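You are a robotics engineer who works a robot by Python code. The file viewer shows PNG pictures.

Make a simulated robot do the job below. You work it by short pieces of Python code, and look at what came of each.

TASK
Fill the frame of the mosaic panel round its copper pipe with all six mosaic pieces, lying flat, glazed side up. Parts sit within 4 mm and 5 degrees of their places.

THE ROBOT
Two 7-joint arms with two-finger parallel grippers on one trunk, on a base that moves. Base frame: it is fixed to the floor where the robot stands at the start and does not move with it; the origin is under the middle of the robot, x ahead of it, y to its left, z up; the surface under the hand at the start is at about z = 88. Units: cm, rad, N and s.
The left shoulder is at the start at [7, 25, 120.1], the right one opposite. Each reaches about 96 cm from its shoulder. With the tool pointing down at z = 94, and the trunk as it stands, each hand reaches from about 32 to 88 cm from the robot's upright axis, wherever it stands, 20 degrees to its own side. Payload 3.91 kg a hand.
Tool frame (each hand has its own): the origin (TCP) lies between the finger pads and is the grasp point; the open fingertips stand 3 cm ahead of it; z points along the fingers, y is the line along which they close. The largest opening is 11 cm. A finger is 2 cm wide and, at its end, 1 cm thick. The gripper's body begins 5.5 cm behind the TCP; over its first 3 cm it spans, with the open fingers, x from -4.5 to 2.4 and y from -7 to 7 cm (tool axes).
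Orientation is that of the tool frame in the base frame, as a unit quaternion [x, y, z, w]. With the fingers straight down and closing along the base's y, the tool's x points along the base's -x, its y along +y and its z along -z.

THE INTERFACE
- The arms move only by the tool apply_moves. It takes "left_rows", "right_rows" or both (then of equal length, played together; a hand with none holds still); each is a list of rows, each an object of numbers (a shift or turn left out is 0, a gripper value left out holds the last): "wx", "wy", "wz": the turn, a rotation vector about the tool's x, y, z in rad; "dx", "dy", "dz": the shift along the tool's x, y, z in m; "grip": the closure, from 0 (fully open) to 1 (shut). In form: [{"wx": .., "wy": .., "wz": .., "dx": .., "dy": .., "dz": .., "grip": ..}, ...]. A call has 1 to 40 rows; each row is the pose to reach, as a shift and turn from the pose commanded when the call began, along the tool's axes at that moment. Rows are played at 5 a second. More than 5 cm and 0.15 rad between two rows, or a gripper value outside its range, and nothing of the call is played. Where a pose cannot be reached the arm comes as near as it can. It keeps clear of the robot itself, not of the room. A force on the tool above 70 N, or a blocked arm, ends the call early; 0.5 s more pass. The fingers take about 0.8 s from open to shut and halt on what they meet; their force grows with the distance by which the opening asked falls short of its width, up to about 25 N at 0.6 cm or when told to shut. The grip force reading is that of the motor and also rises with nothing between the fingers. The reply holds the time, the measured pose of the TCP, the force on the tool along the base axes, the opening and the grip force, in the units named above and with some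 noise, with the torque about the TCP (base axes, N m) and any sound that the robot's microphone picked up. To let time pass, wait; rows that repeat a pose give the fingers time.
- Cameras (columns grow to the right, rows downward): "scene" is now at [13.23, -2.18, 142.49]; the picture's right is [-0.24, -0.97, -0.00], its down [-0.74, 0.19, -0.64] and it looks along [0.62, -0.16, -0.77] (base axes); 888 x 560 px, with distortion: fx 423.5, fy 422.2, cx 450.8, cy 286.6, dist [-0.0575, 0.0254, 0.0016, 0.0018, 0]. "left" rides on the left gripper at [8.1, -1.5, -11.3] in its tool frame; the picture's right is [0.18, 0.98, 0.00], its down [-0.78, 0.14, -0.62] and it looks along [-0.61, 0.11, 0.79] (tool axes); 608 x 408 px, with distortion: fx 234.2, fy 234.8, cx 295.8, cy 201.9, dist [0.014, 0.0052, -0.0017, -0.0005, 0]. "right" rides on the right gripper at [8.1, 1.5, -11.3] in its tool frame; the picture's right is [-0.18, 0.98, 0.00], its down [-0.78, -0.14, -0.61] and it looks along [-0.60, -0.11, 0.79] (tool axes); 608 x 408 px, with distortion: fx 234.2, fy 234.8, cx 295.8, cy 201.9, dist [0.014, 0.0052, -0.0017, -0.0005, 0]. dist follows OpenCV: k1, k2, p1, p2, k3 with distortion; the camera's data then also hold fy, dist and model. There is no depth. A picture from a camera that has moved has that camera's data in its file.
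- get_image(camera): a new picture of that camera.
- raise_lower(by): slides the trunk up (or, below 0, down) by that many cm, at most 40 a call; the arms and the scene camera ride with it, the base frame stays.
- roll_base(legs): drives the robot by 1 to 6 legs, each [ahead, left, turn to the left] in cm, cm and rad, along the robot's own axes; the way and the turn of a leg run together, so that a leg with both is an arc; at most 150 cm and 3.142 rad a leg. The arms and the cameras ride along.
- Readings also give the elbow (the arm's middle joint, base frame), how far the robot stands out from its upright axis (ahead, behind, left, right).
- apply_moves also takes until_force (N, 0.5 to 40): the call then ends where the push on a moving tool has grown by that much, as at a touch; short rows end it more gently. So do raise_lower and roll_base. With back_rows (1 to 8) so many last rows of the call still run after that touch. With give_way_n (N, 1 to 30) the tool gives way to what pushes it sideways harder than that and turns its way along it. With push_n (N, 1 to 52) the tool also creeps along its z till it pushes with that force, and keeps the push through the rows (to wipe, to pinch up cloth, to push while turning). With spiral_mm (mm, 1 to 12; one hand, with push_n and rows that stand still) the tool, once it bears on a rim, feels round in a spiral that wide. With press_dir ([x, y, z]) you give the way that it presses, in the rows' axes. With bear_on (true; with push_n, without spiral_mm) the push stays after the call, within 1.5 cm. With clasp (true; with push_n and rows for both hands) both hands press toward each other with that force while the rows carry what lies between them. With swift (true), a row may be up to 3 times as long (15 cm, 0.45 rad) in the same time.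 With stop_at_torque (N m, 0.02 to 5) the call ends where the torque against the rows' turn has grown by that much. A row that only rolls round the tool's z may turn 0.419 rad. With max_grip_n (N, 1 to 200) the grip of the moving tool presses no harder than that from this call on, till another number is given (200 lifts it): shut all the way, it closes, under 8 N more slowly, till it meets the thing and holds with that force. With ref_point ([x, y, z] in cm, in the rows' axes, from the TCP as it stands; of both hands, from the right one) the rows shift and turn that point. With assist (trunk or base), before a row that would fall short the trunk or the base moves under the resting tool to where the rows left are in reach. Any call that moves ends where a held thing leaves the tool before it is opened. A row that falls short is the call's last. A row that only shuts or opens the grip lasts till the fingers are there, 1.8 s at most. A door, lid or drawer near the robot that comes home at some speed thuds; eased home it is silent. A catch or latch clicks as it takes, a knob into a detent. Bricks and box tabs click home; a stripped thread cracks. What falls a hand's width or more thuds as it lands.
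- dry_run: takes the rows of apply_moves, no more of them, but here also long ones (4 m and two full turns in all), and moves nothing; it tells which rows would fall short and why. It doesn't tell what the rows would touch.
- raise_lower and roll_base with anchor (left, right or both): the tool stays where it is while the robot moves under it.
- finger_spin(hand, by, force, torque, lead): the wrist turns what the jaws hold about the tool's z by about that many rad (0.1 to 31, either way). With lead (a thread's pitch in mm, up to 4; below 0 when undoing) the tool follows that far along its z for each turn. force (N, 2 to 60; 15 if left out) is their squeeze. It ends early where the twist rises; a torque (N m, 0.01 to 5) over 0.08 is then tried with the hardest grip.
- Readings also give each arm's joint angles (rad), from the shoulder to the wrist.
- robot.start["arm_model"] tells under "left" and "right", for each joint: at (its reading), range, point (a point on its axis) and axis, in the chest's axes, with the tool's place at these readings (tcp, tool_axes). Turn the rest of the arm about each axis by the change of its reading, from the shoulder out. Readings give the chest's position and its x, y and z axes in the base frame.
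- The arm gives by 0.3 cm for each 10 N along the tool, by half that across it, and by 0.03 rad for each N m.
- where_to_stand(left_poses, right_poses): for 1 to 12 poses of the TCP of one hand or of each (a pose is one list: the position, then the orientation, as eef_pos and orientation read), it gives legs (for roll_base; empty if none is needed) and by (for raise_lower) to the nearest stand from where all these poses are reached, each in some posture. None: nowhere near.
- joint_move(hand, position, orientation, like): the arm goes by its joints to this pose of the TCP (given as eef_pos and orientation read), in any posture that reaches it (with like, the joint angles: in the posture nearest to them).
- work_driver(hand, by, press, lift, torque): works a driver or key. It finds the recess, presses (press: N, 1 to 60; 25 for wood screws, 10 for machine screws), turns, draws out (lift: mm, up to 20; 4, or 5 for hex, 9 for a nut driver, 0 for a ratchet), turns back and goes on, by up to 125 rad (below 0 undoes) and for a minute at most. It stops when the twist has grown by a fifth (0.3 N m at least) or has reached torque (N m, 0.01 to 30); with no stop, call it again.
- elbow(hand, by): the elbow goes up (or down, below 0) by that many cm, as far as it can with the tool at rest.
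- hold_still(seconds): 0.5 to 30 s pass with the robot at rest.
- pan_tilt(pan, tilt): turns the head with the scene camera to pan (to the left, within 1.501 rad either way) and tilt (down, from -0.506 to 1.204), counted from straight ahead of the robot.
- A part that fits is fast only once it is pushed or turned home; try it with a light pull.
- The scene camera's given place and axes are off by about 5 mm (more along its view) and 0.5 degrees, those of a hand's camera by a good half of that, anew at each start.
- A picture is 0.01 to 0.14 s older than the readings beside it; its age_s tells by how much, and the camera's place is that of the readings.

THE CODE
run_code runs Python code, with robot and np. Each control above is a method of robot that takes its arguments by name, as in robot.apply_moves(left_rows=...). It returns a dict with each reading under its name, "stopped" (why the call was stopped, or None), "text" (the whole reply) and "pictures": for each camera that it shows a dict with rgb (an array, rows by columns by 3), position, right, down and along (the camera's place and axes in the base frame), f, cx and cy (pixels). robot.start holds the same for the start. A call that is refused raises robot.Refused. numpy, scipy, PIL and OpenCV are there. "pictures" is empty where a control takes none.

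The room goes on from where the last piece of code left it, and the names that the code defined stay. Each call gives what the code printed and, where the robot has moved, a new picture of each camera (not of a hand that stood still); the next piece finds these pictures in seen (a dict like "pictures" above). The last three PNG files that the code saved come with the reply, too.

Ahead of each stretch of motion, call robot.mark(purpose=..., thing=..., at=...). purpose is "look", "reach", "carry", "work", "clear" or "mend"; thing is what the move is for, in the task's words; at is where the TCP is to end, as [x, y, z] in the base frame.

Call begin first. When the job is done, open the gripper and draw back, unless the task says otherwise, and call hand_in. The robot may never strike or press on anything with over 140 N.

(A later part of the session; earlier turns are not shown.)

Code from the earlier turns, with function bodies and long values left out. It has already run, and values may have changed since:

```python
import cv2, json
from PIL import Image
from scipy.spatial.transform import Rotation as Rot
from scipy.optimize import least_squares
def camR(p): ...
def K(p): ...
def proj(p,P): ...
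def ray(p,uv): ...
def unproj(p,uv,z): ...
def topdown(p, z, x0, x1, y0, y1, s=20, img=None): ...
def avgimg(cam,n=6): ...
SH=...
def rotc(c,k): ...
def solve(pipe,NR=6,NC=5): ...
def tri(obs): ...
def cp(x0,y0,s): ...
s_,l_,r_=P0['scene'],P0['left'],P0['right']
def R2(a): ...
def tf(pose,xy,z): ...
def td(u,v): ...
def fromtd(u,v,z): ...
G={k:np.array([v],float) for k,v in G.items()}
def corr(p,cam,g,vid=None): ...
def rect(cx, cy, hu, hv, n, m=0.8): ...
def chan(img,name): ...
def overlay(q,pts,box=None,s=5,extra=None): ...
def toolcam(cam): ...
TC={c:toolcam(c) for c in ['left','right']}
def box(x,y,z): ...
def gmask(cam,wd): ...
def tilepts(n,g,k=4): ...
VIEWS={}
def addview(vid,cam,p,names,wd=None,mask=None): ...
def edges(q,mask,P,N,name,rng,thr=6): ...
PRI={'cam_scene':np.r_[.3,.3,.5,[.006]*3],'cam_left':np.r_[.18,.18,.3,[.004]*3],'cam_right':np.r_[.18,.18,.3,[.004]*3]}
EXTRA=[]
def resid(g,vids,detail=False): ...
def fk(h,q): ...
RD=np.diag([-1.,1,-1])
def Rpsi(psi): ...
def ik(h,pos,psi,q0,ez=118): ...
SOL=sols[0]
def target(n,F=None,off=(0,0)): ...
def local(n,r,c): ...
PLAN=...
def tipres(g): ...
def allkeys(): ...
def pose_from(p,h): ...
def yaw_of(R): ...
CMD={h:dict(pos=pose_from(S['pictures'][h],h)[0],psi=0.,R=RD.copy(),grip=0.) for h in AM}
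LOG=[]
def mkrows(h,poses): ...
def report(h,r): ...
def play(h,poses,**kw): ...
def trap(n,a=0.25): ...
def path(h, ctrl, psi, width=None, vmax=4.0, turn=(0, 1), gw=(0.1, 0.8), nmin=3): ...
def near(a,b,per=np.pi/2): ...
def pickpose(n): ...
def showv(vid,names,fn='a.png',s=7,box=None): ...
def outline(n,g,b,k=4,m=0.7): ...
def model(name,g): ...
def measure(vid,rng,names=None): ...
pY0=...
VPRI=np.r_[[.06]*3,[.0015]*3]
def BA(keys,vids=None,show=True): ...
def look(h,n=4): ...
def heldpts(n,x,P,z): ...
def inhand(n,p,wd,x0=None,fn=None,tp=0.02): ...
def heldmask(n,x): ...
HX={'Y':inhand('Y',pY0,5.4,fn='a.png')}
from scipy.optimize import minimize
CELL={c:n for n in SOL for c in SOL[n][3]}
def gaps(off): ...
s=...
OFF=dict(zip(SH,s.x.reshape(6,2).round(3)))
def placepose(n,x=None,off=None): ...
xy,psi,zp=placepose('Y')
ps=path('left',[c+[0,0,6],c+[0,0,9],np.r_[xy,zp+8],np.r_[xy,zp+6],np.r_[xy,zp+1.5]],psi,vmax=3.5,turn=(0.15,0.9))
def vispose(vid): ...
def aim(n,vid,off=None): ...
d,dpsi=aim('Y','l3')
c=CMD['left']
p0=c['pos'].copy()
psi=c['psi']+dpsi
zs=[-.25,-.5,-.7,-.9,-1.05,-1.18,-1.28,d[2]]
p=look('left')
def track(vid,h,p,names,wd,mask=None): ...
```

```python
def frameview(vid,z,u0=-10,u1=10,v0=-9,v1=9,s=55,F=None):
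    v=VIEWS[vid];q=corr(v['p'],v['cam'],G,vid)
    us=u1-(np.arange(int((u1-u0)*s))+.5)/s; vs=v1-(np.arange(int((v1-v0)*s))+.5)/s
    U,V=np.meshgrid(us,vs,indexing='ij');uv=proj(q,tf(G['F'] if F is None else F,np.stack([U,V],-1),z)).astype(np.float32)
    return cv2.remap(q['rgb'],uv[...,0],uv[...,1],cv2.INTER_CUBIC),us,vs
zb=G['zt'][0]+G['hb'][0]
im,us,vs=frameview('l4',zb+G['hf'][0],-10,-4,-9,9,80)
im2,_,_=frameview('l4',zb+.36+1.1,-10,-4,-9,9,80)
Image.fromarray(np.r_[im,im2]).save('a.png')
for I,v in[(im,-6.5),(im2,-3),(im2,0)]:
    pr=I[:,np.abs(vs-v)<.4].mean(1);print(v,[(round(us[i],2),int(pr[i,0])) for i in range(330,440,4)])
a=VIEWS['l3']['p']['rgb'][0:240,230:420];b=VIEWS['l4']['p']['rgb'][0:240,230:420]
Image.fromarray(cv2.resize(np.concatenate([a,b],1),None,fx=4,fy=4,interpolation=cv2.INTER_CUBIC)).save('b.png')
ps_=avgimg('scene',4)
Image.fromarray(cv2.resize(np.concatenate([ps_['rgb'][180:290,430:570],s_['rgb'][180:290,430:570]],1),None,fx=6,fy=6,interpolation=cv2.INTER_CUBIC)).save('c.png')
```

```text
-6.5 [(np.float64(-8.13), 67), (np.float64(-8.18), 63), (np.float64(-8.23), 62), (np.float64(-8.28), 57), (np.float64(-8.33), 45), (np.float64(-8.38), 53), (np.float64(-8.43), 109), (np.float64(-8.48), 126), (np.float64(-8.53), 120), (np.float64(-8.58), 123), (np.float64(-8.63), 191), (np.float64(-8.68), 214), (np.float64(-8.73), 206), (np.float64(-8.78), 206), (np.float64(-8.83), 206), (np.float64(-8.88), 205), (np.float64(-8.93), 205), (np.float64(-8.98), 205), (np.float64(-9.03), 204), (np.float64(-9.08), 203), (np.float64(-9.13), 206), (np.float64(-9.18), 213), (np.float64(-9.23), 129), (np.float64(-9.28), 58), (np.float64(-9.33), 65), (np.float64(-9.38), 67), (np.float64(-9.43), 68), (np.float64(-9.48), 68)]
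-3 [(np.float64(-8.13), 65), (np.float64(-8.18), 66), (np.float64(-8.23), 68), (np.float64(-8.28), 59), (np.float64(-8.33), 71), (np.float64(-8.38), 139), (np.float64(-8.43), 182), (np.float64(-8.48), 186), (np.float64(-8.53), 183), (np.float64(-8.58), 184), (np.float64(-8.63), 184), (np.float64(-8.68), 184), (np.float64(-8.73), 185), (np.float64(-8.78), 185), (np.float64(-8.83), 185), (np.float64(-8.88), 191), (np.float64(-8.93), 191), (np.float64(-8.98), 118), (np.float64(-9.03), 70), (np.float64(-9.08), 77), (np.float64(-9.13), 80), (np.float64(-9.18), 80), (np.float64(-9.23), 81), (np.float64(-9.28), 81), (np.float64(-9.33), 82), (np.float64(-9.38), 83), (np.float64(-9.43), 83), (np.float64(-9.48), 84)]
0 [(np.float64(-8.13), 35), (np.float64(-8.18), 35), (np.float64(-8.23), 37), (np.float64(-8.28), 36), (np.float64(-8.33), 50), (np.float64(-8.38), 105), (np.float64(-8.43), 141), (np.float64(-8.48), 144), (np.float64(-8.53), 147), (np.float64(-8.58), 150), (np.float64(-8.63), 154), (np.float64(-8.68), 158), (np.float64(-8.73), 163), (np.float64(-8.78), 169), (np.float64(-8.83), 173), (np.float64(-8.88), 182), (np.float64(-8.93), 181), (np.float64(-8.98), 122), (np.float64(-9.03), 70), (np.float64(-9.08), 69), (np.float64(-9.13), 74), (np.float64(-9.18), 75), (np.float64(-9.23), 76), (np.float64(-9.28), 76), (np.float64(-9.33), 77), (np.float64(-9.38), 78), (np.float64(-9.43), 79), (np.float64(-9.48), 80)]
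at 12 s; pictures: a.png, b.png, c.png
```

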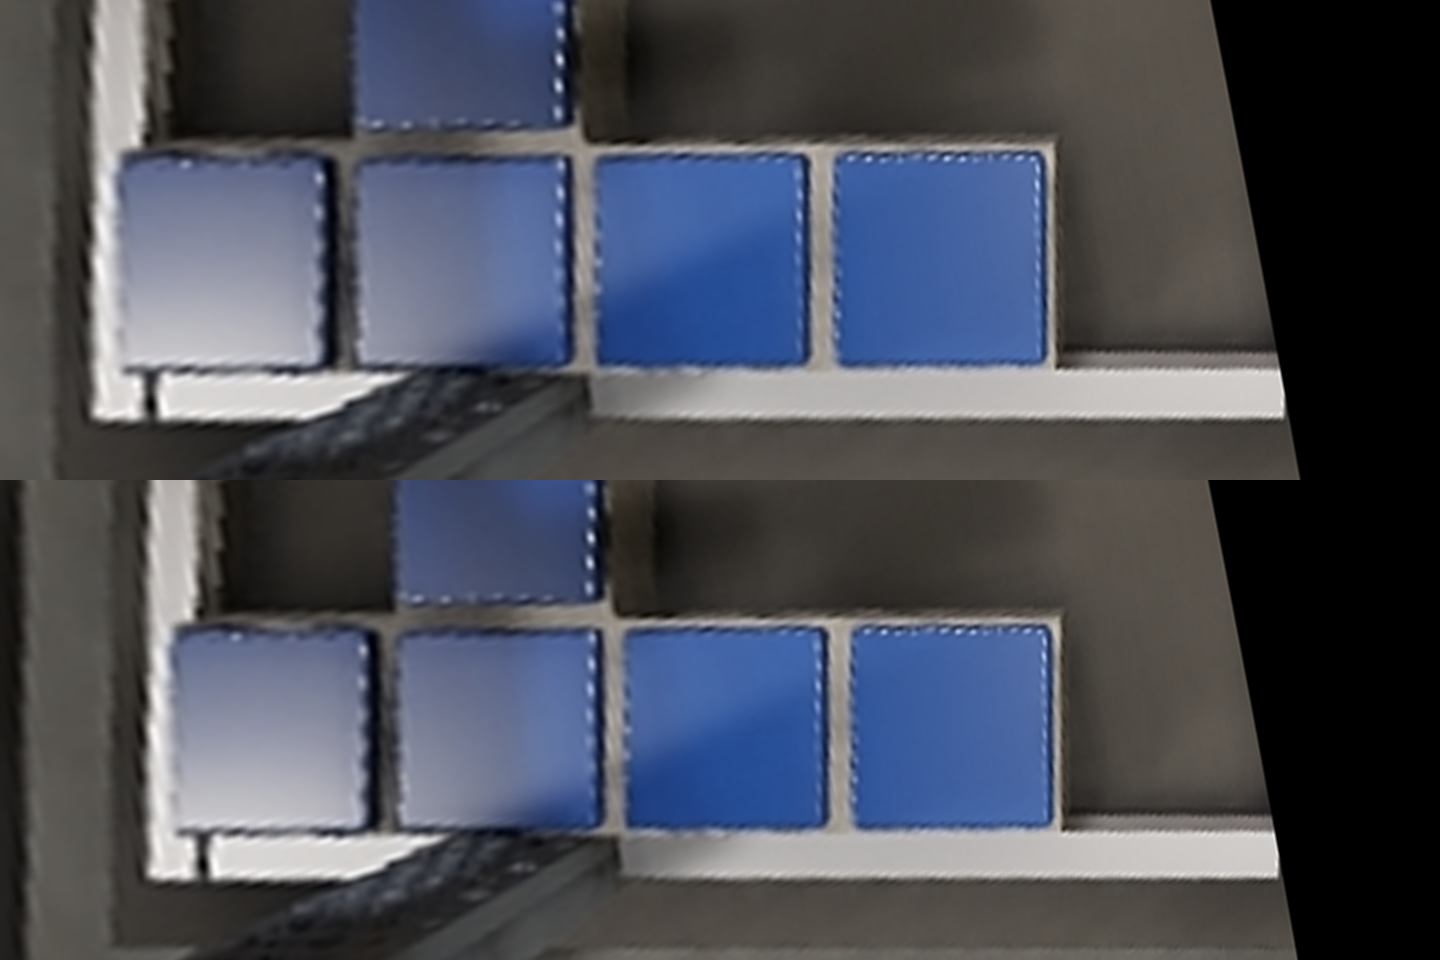

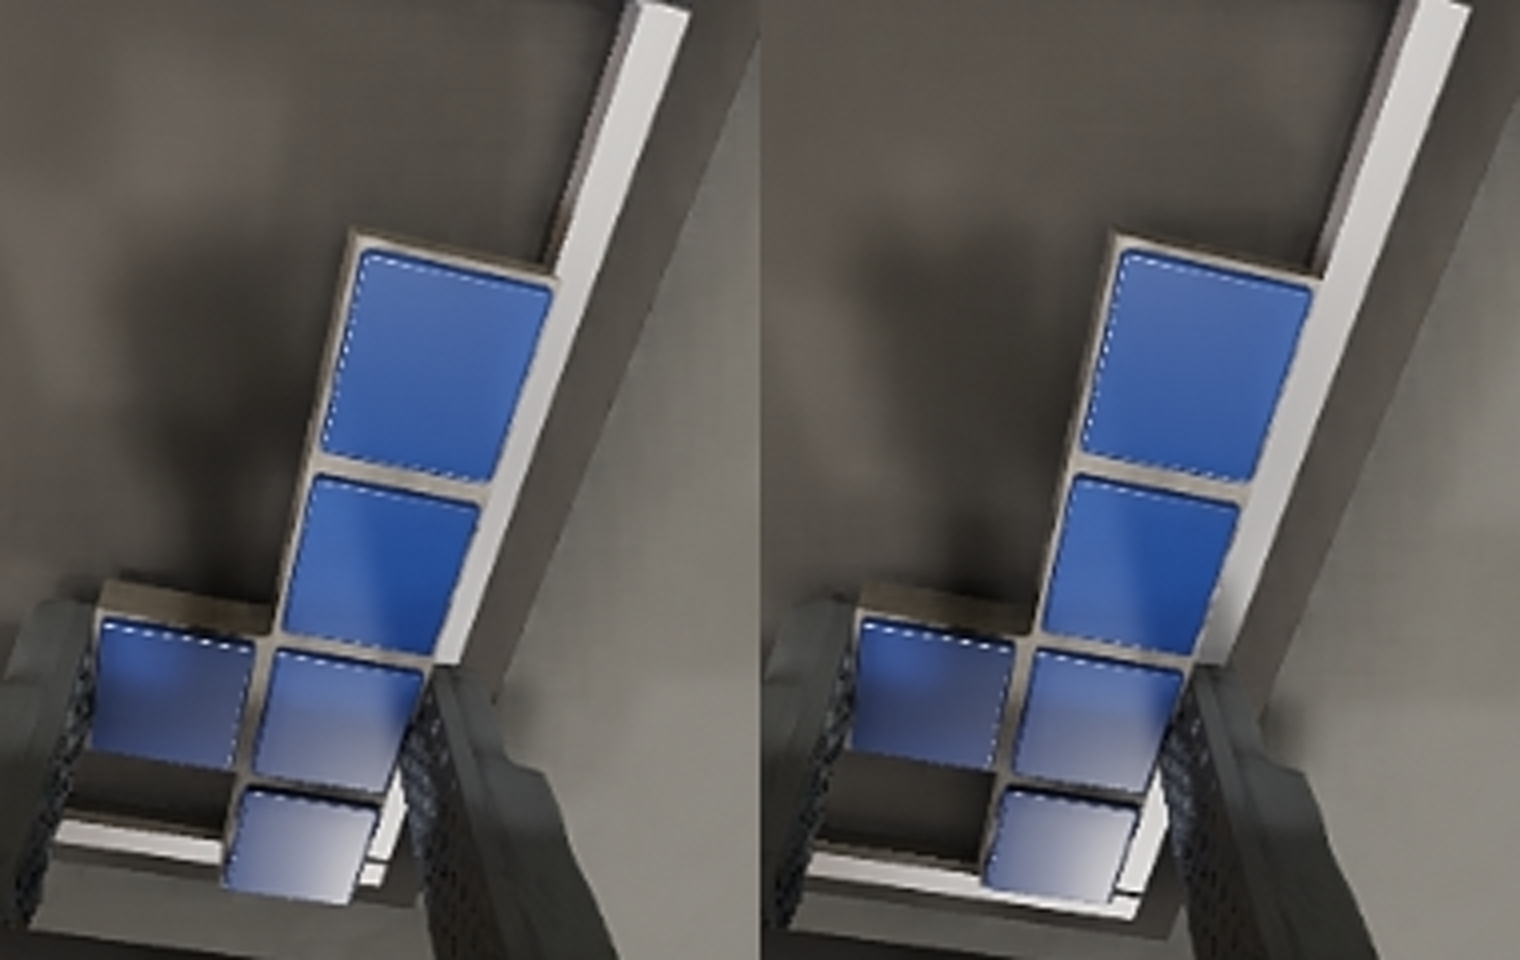

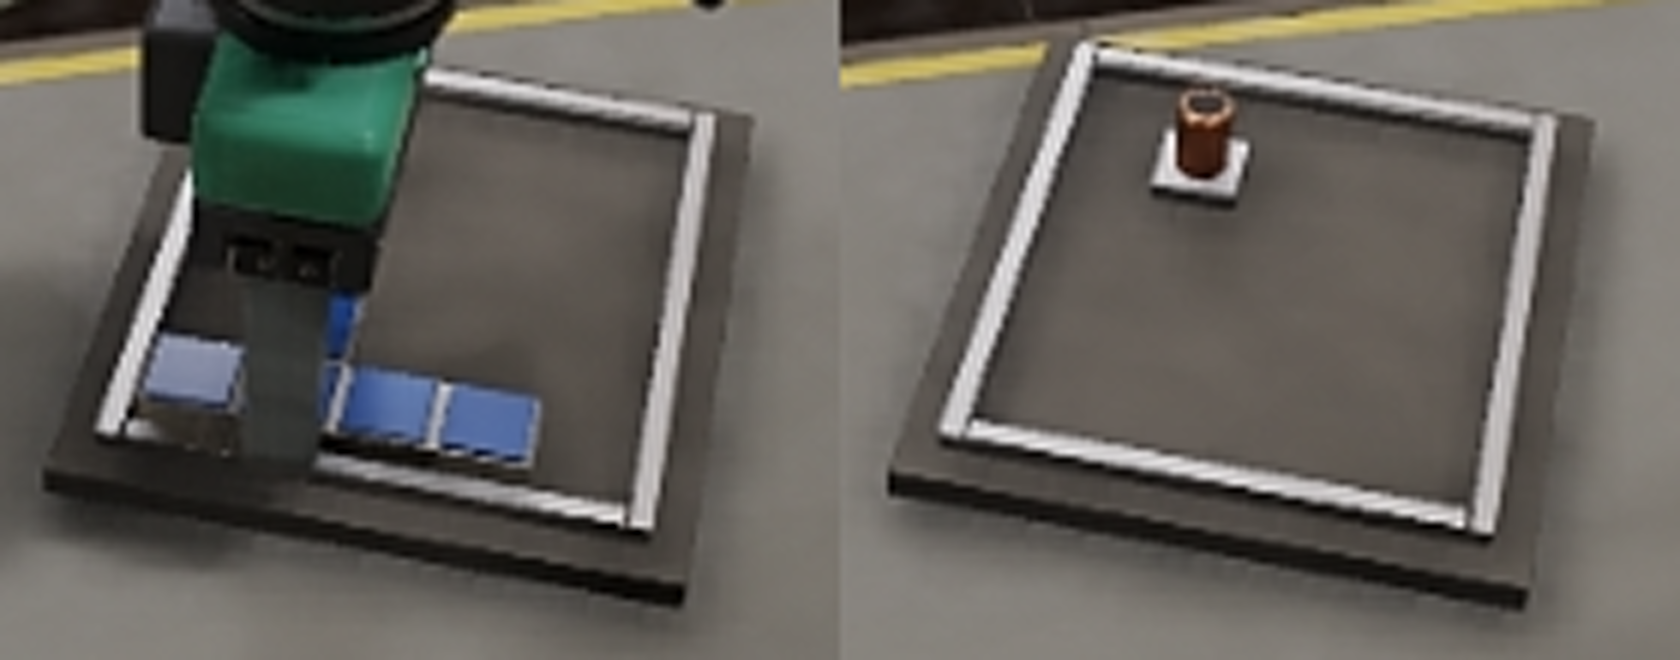

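```python
c=CMD['left'];c['pos'][2]=94.07
p1=c['pos']+[0.05,0.05,-0.12];psi=c['psi']-0.003
r=play('left',[(p1,psi,None)])
if r['left_contact_force'][2]<8:
    robot.mark(purpose='clear',thing='blue mosaic piece',at=[46,46,108])
    r=play('left',[(p1,psi,1-6.5/11)])
p=look('left')
G['QY']=target('Y',off=OFF['Y'])
track('l5','left',p,['F','C','Bn','Bf','tape'],6.5,heldmask('Y',HX['Y']))
x=inhand('Y',p,6.5,HX['Y'],fn='a.png',tp=0.005);HX['Y']=x;aim('Y','l5')
```

```text
t=12.5 stop=None pos=[63.25, -20.01, 94.06] F=[0.9, -0.1, 1.4] T=[0.03, 0.06, -0.01] w=5.39 gf=25.3
  q=[1.442, -0.267, -1.55, 0.843, 1.442, -1.527, 2.203] elbow=[44.64, 12.21, 115.42] chest=[0.36, -0.26, 120.02] base=[0.0, -0.04, -0.002]
t=13.0 stop=None pos=[63.27, -19.99, 94.05] F=[0.2, -0.1, 3.6] T=[0.03, 0.11, 0.0] w=6.48 gf=0.0
  q=[1.442, -0.269, -1.548, 0.836, 1.443, -1.532, 2.197] elbow=[44.8, 12.37, 115.3] chest=[0.37, -0.26, 120.02] base=[0.0, -0.04, -0.002]
mean pos [ 63.2  -19.91  94.08] cmd [ 63.27 -19.86  93.95] roterr [0.0038 0.0056 0.0042]
{'F': (44, 0.19), 'C': (13, 0.09), 'Bf': (14, 0.2), 'tape': (11, 0.09)} [ 0.107 -0.093 -0.028  0.001  0.     0.001]
in hand Y [ 0.1165 -0.0841 -3.7381  0.0009 -0.0013 -0.0004] n 153 rms 0.21 +- [0.011 0.008 0.018 0.004 0.003 0.002]
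vis pos [ 63.3  -20.    94.06] tilt [0.0047 0.0058 0.0048] need [-0.03   0.083 -0.101] in frame [-0.065  0.059] dpsi -0.0103 tip over rail 0.18
at 13 s; pictures: scene, left, a.png
```

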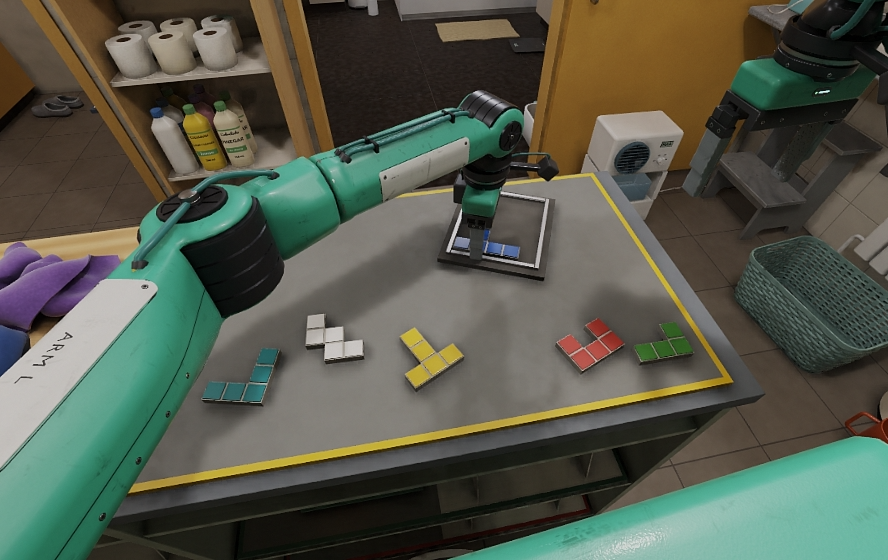

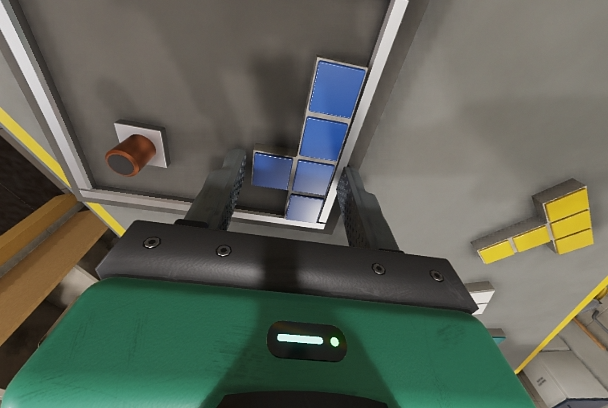

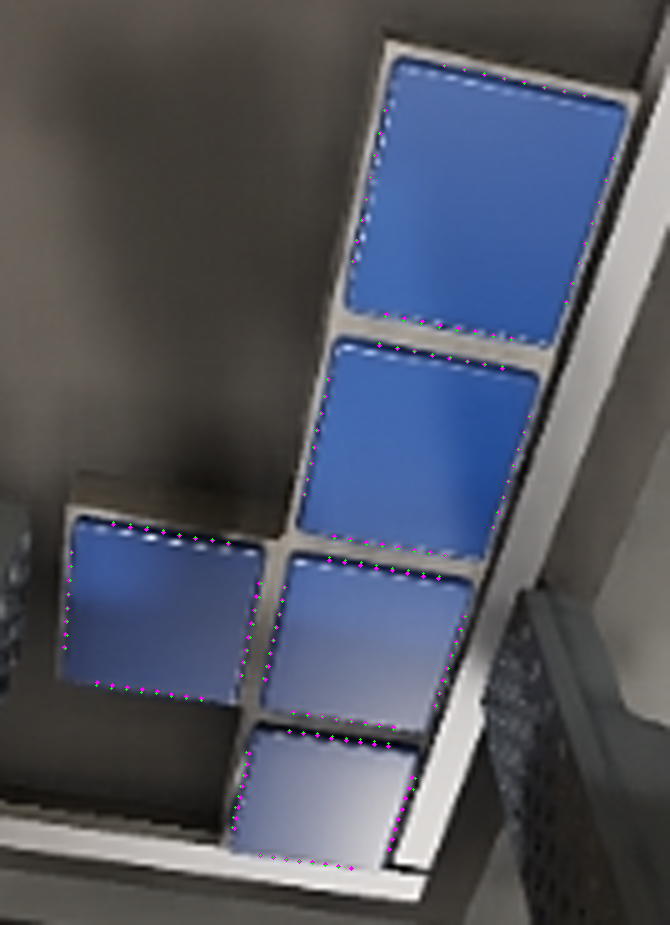

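```python
c=CMD['left']['pos'];park=np.array([50,50,108.])
ps=path('left',[c+[0,0,7],c+[0,0,12],c+[0,0,14],park+[6,-30,0],park],CMD['left']['psi'],vmax=4.5)
print([q[0].round(1) for q in ps[:5]])
print(len(ps),robot.dry_run(left_rows=mkrows('left',ps))['text'])
robot.mark(purpose='clear',thing='blue mosaic piece',at=park.tolist())
r=play('left',ps)
p=avgimg('scene',5)
addview('s1','scene',p,['F','C','tape','Bn','Bf','QY']+['P'+k for k in 'VWTUL'])
VIEWS['l5']['mask']=gmask('left',7);measure('l5',2,['QY'])
measure('s1',2);BA(allkeys(),show=['zt','F','QY','PV','hb','hf','h'])
xy,psi=pickpose('V');print(xy,np.degrees(psi))
c=CMD['right']['pos']
ps=path('right',[c+[4,15,-6],np.r_[xy,106]+[3,-10,0],np.r_[xy,104],np.r_[xy,97.5]],psi,10.5,vmax=4.5,turn=(0,0.95))
dr=robot.dry_run(right_rows=mkrows('right',ps))['text'];print(len(ps),dr)
if dr.startswith('every row'):
    robot.mark(purpose='reach',thing='teal mosaic piece',at=[float(xy[0]),float(xy[1]),92.8])
    r=play('right',ps)
    p=look('right');track('r1','right',p,['PV','PW','tape'],10.5)
    BA(allkeys(),show=2);showv('r1',['PV'],s=5)
```

```text
[array([ 63.3, -19.9,  94.6]), array([ 63.3, -19.9,  96.4]), array([ 63.2, -19.7,  99.3]), array([ 63. , -18.4, 102.7]), array([ 62.4, -14.9, 104.9])]
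22 every row is in reach
t=18.4 stop=None pos=[49.92, 49.91, 108.11] F=[1.7, 0.0, 0.5] T=[0.03, 0.0, -0.02] w=6.51 gf=0.1
  q=[1.471, 1.386, -1.267, 1.84, 1.606, -1.773, 1.543] elbow=[15.97, 63.87, 119.63] chest=[0.33, 0.06, 119.94] base=[0.0, -0.04, -0.002]
zt [89.1283] +- [0.107]
h [1.2249] +- [0.015]
hb [1.1449] +- [0.025]
hf [0.7324] +- [0.014]
PV [50.8235 20.9521 -0.2949] +- [0.051 0.048 0.003]
F [ 67.0241 -24.9558  -0.4905] +- [0.039 0.036 0.001]
QY [ 63.4302 -16.7575   1.0884] +- [0.039 0.035 0.003]
[44.63710632 19.89790363] -196.89462311529405
30 every row is in reach
t=25.5 stop=None pos=[44.34, 20.03, 97.57] F=[-1.0, 0.1, -0.4] T=[0.0, 0.04, 0.01] w=10.74 gf=0.0
  q=[1.522, -0.145, -1.607, 1.539, -1.618, 1.538, 1.981] elbow=[46.03, -17.29, 118.22] chest=[0.3, 0.22, 120.02] base=[0.0, -0.04, -0.002]
mean pos [44.34 20.05 97.6 ] cmd [44.64 19.9  97.5 ] roterr [0.0005 0.0036 0.0002]
{'PV': (80, 0.18), 'PW': (4, 0.84), 'tape': (30, 0.16)} [-0.003 -0.114  0.109  0.001 -0.     0.001]
zt [89.0954] +- [0.104]
h [1.2251] +- [0.014]
p [2.8064] +- [0.004]
a [1.2324] +- [0.002]
Lu [8.5819] +- [0.014]
Lv [7.199] +- [0.012]
w [0.631] +- [0.01]
hb [1.151] +- [0.024]
hf [0.7324] +- [0.014]
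bm [1.2254] +- [0.01]
col [1.3151] +- [0.012]
hc [0.6889] +- [0.025]
tLu [24.4888] +- [0.025]
tLv [42.4664] +- [0.04]
tw [0.9578] +- [0.007]
PY [67.3705 24.4001 -0.1214] +- [0.04  0.04  0.002]
PV [50.8335 20.9859 -0.2965] +- [0.038 0.039 0.002]
PW [53.7065  8.5894 -0.0935] +- [0.034 0.035 0.004]
PT [46.3    -2.345   0.4028] +- [0.035 0.034 0.003]
PU [ 40.6968 -26.6564   0.3057] +- [0.042 0.039 0.003]
PL [ 39.6429 -36.971   -0.0716] +- [0.049 0.047 0.003]
F [ 67.0212 -24.9507  -0.491 ] +- [0.037 0.034 0.001]
tape [57.4199 -5.7438 -0.0607] +- [0.033 0.031 0.001]
cam_scene [-0.1768 -0.0418  0.271  -0.0024  0.0025 -0.0015] +- [0.074 0.085 0.104 0.001 0.001 0.001]
cam_left [ 0.1445 -0.1693  0.1028 -0.0036  0.0026 -0.0032] +- [0.024 0.061 0.087 0.001 0.001 0.001]
cam_right [ 0.0636 -0.1228 -0.2999 -0.0018  0.0009 -0.0029] +- [0.03  0.065 0.09  0.002 0.001 0.001]
aW [1.313] +- [0.008]
v_s0 [ 0.0038  0.012  -0.0031 -0.0002  0.0002 -0.    ] +- [0.044 0.046 0.044 0.001 0.001 0.001]
v_l0 [ 0.0185 -0.0331 -0.0334 -0.0008 -0.     -0.0013] +- [0.041 0.038 0.033 0.001 0.001 0.001]
v_r0 [-0.0553  0.0286 -0.0401  0.0016  0.0001 -0.0008] +- [0.049 0.048 0.047 0.001 0.001 0.001]
tip [2.9343 0.9558 5.5437] +- [0.095 0.014 0.019]
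v_l1 [ 0.0038  0.0584 -0.0616 -0.      0.0003  0.0005] +- [0.04  0.038 0.033 0.001 0.001 0.001]
hbody [1.1374] +- [0.027]
b [1.3587] +- [0.005]
v_l2 [-0.0579  0.0254  0.0923  0.0007  0.0007 -0.0002] +- [0.039 0.038 0.031 0.001 0.001 0.001]
v_l3 [ 0.0027  0.0101  0.0371  0.0006 -0.0005  0.0006] +- [0.035 0.035 0.028 0.001 0.001 0.001]
v_l4 [ 0.0311  0.0127 -0.0123  0.0004 -0.0003  0.0002] +- [0.035 0.036 0.029 0.001 0.001 0.001]
QY [ 63.4282 -16.7479   1.0882] +- [0.036 0.033 0.003]
v_l5 [ 0.0583 -0.0519 -0.0304  0.0001  0.      0.0003] +- [0.033 0.034 0.028 0.001 0.001 0.001]
v_s1 [ 0.0016 -0.006   0.0012  0.0001  0.      0.    ] +- [0.044 0.046 0.044 0.001 0.001 0.001]
v_r1 [-0.0067 -0.0561  0.0504  0.0002 -0.0001  0.0002] +- [0.048 0.042 0.042 0.001 0.001 0.001]
at 25 s; pictures: scene, right, left, a.png
```

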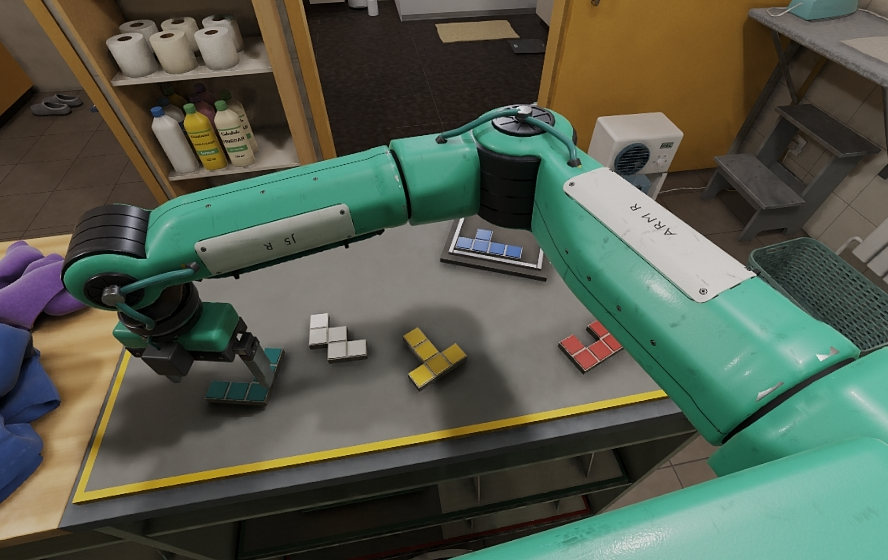

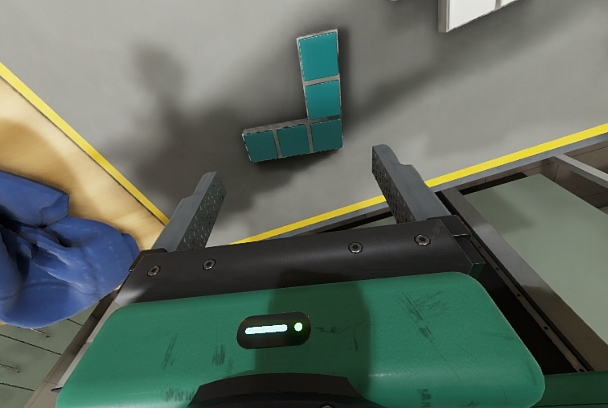

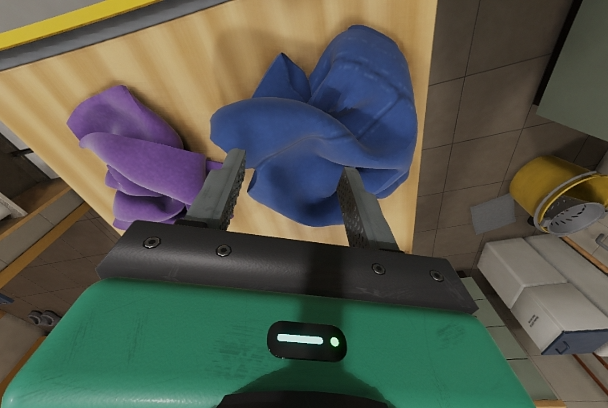

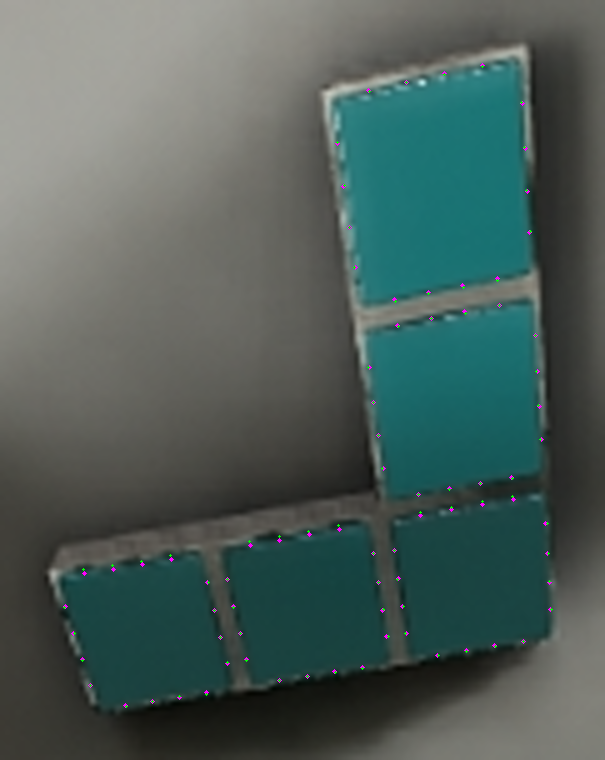

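```python
PLAN['V']=('right',(0.1,1),-197,-28.2)
def grasp(n,vid,wd,dz=3.55):
    h=PLAN[n][0];c=CMD[h];pos,R=vispose(vid);xy,psi=pickpose(n)
    d=np.r_[xy,G['zt'][0]+dz]-pos;dpsi=near(psi-yaw_of(R),0,2*np.pi);print('need',d.round(2),round(dpsi,4))
    assert np.linalg.norm(d[:2])<1 and abs(dpsi)<0.06
    e=c['pos']+d;ps=path(h,[e+[0,0,2.5],e],c['psi']+dpsi,wd,vmax=1.6)
    r=play(h,ps)
    if r['stopped'] or abs(r[h+'_contact_force'][2])>4: return r
    return play(h,[(e,CMD[h]['psi'],1.0)])
r=grasp('V','r1',9.6)
p=look('right');HX['V']=inhand('V',p,r['right_gripper_width'],fn='a.png')
```

```text
need [ 0.58 -0.14 -5.01] -0.002
t=26.8 stop=None pos=[44.94, 19.9, 92.61] F=[0.1, -0.3, -0.2] T=[-0.03, 0.05, 0.01] w=9.58 gf=0.1
  q=[1.459, -0.147, -1.672, 1.504, -1.674, 1.48, 1.957] elbow=[45.88, -17.23, 115.7] chest=[0.29, 0.23, 120.02] base=[0.0, -0.04, -0.002]
t=27.8 stop=None pos=[44.78, 19.99, 92.57] F=[-0.2, 0.2, -0.4] T=[0.03, 0.0, -0.02] w=8.23 gf=24.8
  q=[1.459, -0.145, -1.674, 1.511, -1.679, 1.475, 1.962] elbow=[45.88, -17.23, 115.7] chest=[0.3, 0.22, 120.02] base=[0.0, -0.04, -0.002]
mean pos [44.85 20.03 92.64] cmd [45.21 19.76 92.49] roterr [0.003  0.0012 0.0033]
in hand V [-0.0088 -0.019  -3.5795  0.0107 -0.014   3.1377] n 146 rms 0.32 +- [0.015 0.009 0.02  0.006 0.006 0.002]
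at 28 s; pictures: scene, right, a.png
```

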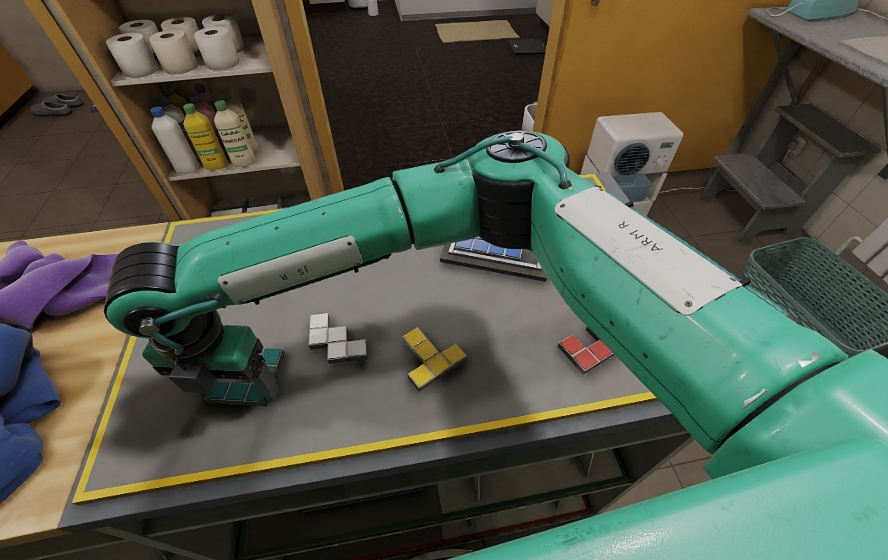

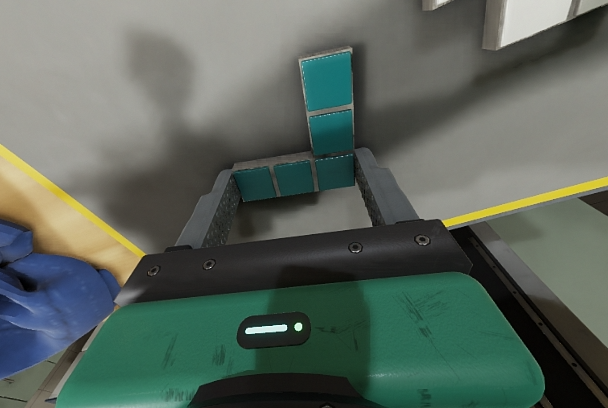

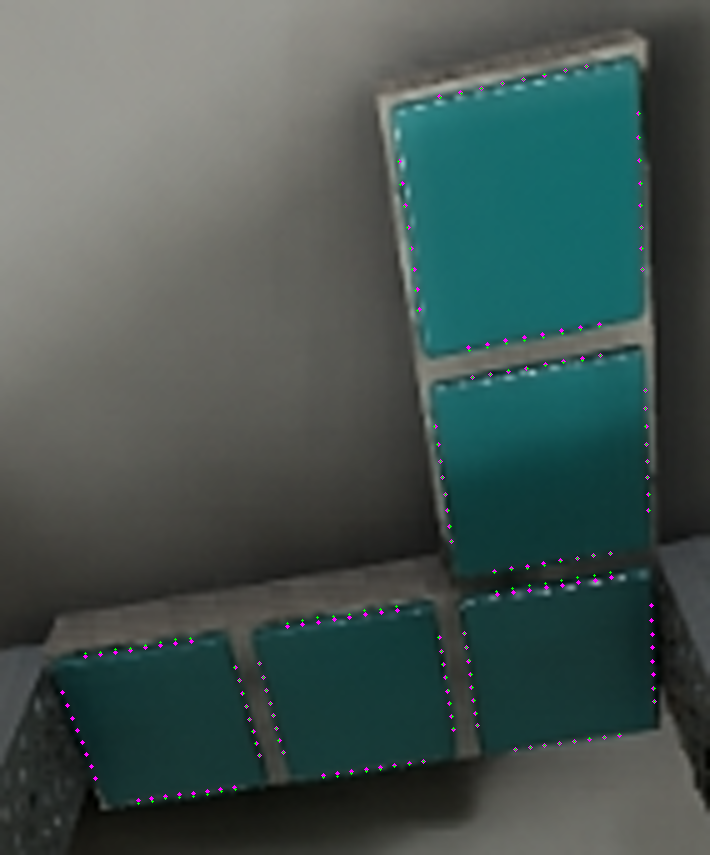

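```python
def pipeclear(n,ps):
    x=HX[n];P,_=outline(n,G,1.36,7,1.0);X=heldpts(n,x,P,0)[0];pc=tf(G['F'],[1.5*G['p'][0],G['p'][0]],0)[:2];o=[]
    for pos,psi,_ in ps:
        W=X@Rpsi(psi).T+pos;o.append((round(float(np.linalg.norm(W[:,:2]-pc,axis=1).min()-1),2),round(float(W[:,2].min()),1)))
    return o
def carrypath(n,ff=(0,0,0),extra=(0,0),top=9,hov=1.5):
    h=PLAN[n][0];xy,psi,zp=placepose(n,off=OFF[n]+extra);c=CMD[h]['pos'];e=np.r_[xy,zp]+ff;Z=np.array([0,0,1.])
    return path(h,[c+6*Z,c+9*Z,c+(top+2)*Z,e+(top+1)*Z,e+top*Z,e+(top-1.5)*Z,e+(top-3)*Z,e+hov*Z],psi,vmax=3.5,turn=(0.08,0.88)),np.r_[placepose(n)[0],zp]
ps,at=carrypath('V',(0.15,-0.1,0),(0.2,0.2),top=10)
print(len(ps),pipeclear('V',ps));dr=robot.dry_run(right_rows=mkrows('right',ps))['text'];print(dr)
assert dr.startswith('every row') and all(a>0.5 or b>95.5 for a,b in pipeclear('V',ps))
robot.mark(purpose='carry',thing='teal mosaic piece',at=at.tolist())
r=play('right',ps)
p=look('right');HX['V']=inhand('V',p,8.2,HX['V'],fn='b.png')
track('r2','right',p,['F','C','Bn','Bf','tape','QY'],8.2,heldmask('V',HX['V']))
BA(allkeys(),show=['zt','F','QY','hb','hf','h','cam_right','v_r2']);HX['V']=inhand('V',p,8.2,HX['V'])
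aim('V','r2');showv('r2',['F','C'],s=3)
```

```text
30 [(42.98, 89.1), (42.98, 89.9), (42.97, 91.3), (42.79, 93.0), (41.89, 94.8), (40.27, 96.1), (38.48, 97.0), (36.72, 97.7), (35.05, 98.2), (32.8, 98.5), (29.97, 98.9), (27.2, 99.1), (24.54, 99.3), (22.0, 99.5), (19.58, 99.6), (17.29, 99.7), (15.13, 99.8), (13.1, 99.8), (11.13, 99.8), (8.74, 99.8), (5.99, 99.7), (3.04, 99.5), (0.1, 99.3), (0.13, 98.8), (0.0, 97.8), (0.76, 95.9), (0.71, 94.1), (0.71, 92.8), (0.71, 91.9), (0.71, 91.7)]
every row is in reach
t=34.1 stop=None pos=[74.67, -25.51, 95.46] F=[0.5, -0.3, -1.2] T=[0.0, -0.02, 0.02] w=8.23 gf=25.8
  q=[1.484, 0.545, -1.555, 1.121, -1.625, 1.506, -2.08] elbow=[42.2, -43.94, 116.9] chest=[0.58, 0.14, 120.06] base=[0.0, -0.04, -0.002]
mean pos [ 74.66 -25.53  95.46] cmd [ 74.81 -25.62  95.33] roterr [0.0005 0.001  0.0029]
in hand V [-0.019  -0.0123 -3.5639  0.0144 -0.0102  3.1401] n 145 rms 0.21 +- [0.015 0.009 0.018 0.005 0.006 0.002]
{'F': (22, 0.19), 'C': (13, 0.21), 'Bf': (13, 0.11), 'tape': (24, 0.11)} [-0.026  0.156  0.043 -0.001  0.001  0.   ]
zt [89.1069] +- [0.103]
h [1.2285] +- [0.014]
hb [1.1533] +- [0.022]
hf [0.7326] +- [0.014]
F [ 67.0176 -24.9865  -0.4913] +- [0.033 0.03  0.001]
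cam_right [ 0.0873 -0.1364 -0.3557 -0.0025 -0.0002 -0.003 ] +- [0.027 0.063 0.087 0.001 0.001 0.001]
QY [ 63.4248 -16.7792   1.0879] +- [0.034 0.03  0.003]
v_r2 [-0.0146  0.0917  0.0253 -0.0003  0.0003  0.0001] +- [0.041 0.04  0.038 0.001 0.001 0.001]
in hand V [-0.0492 -0.0021 -3.5274  0.0131 -0.0108  3.1395] n 145 rms 0.21 +- [0.015 0.009 0.018 0.005 0.006 0.002]
vis pos [ 74.64 -25.44  95.48] tilt [0.0002 0.0013 0.003 ] need [-0.219 -0.227 -1.694] in frame [-0.086 -0.304] dpsi -0.0051 tip over rail 1.55
at 34 s; pictures: scene, right, b.png, a.png
```

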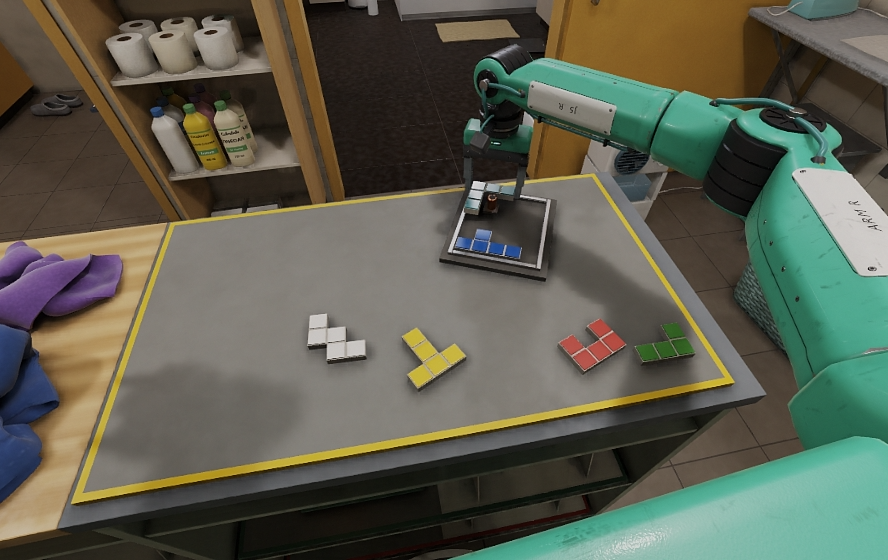

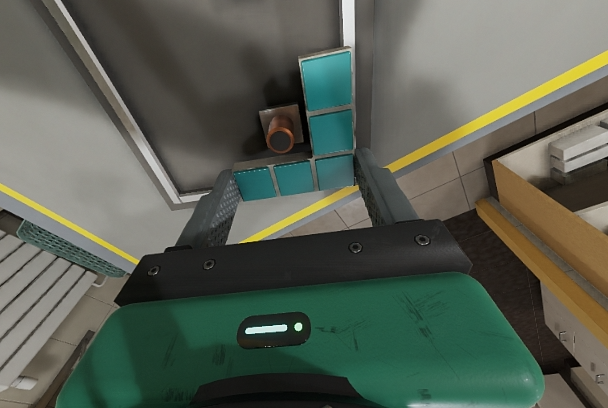

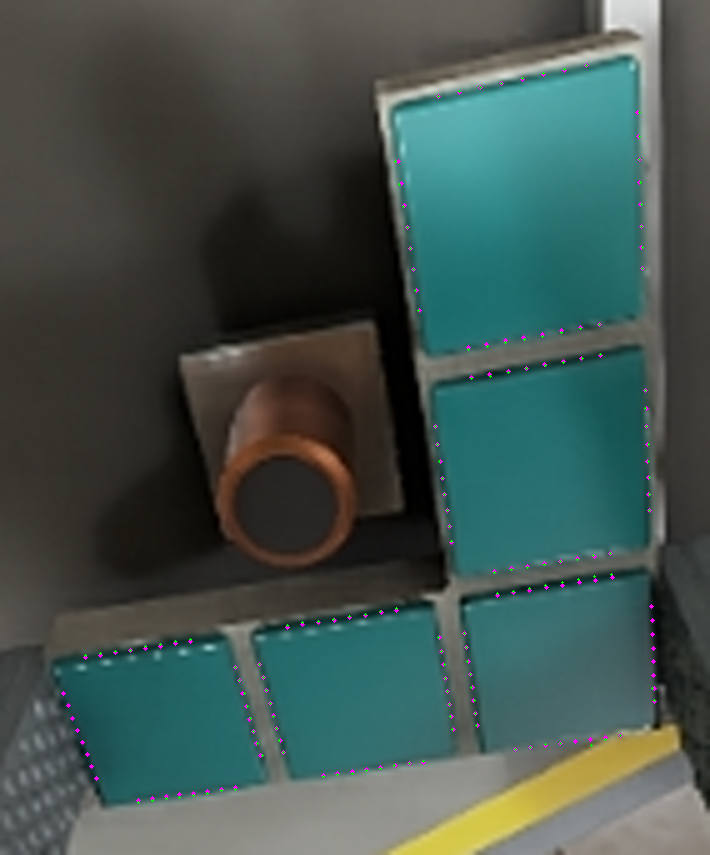

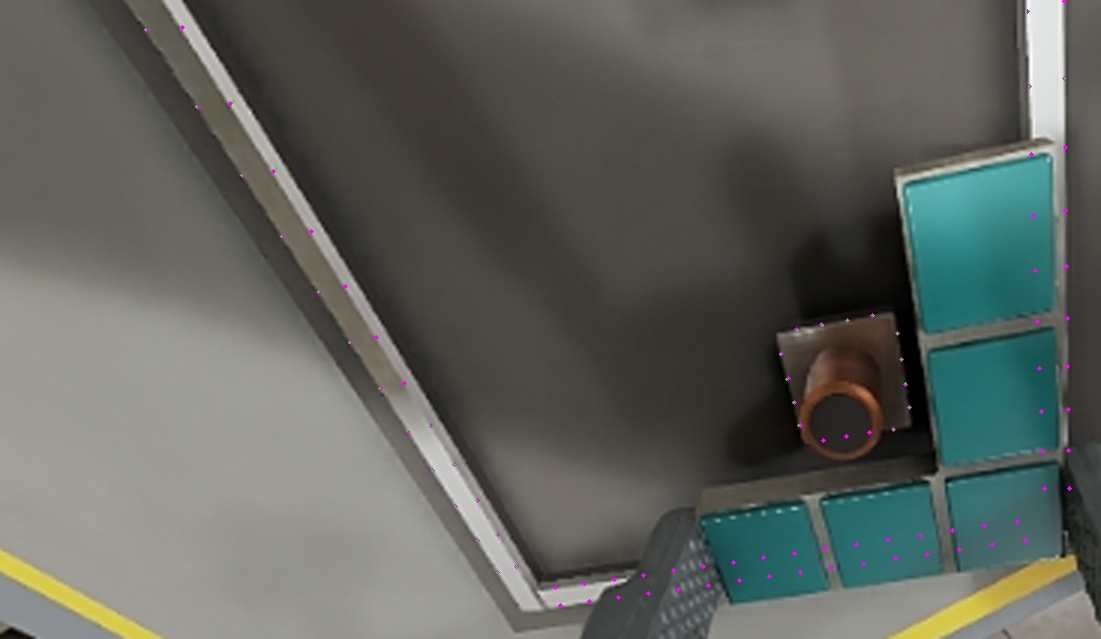

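```python
def lower(n,d,dpsi,dz,step=0.2,uf=4):
    h=PLAN[n][0];c=CMD[h];p0=c['pos'].copy();psi=c['psi']+dpsi;k=max(1,int(np.ceil(abs(dz)/step)))
    return play(h,[(p0+np.r_[d[:2],dz*(i+1)/k],psi,None) for i in range(k)],until_force=uf)
d,dpsi=aim('V','r2')
r=lower('V',d,dpsi,-1.32)
p=look('right');HX['V']=inhand('V',p,8.2,HX['V'],fn='b.png')
track('r3','right',p,['F','C','Bn','Bf','tape'],8.2,heldmask('V',HX['V']));d,dpsi=aim('V','r3')
```

```text
vis pos [ 74.64 -25.44  95.48] tilt [0.0002 0.0013 0.003 ] need [-0.219 -0.227 -1.694] in frame [-0.086 -0.304] dpsi -0.0051 tip over rail 1.55
t=35.8 stop=None pos=[74.3, -25.81, 94.16] F=[-0.5, 0.6, -1.8] T=[-0.03, 0.02, 0.0] w=8.23 gf=25.5
  q=[1.466, 0.552, -1.56, 1.126, -1.634, 1.491, -2.072] elbow=[41.72, -44.19, 116.03] chest=[0.59, 0.14, 120.06] base=[0.0, -0.04, -0.002]
mean pos [ 74.38 -25.79  94.11] cmd [ 74.59 -25.84  94.01] roterr [-0.0007  0.0026 -0.0022]
in hand V [-0.0568 -0.0056 -3.5278  0.0079 -0.0043  3.1399] n 146 rms 0.17 +- [0.014 0.008 0.018 0.005 0.006 0.002]
{'F': (25, 0.19), 'C': (8, 0.26), 'Bf': (22, 0.11), 'tape': (20, 0.1)} [-0.014  0.068  0.007 -0.001  0.     0.001]
vis pos [ 74.37 -25.72  94.12] tilt [-0.0015  0.0029 -0.0016] need [ 0.068  0.058 -0.336] in frame [0.032 0.083] dpsi 0.0042 tip over rail 0.19
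at 36 s; pictures: scene, right, b.png
```

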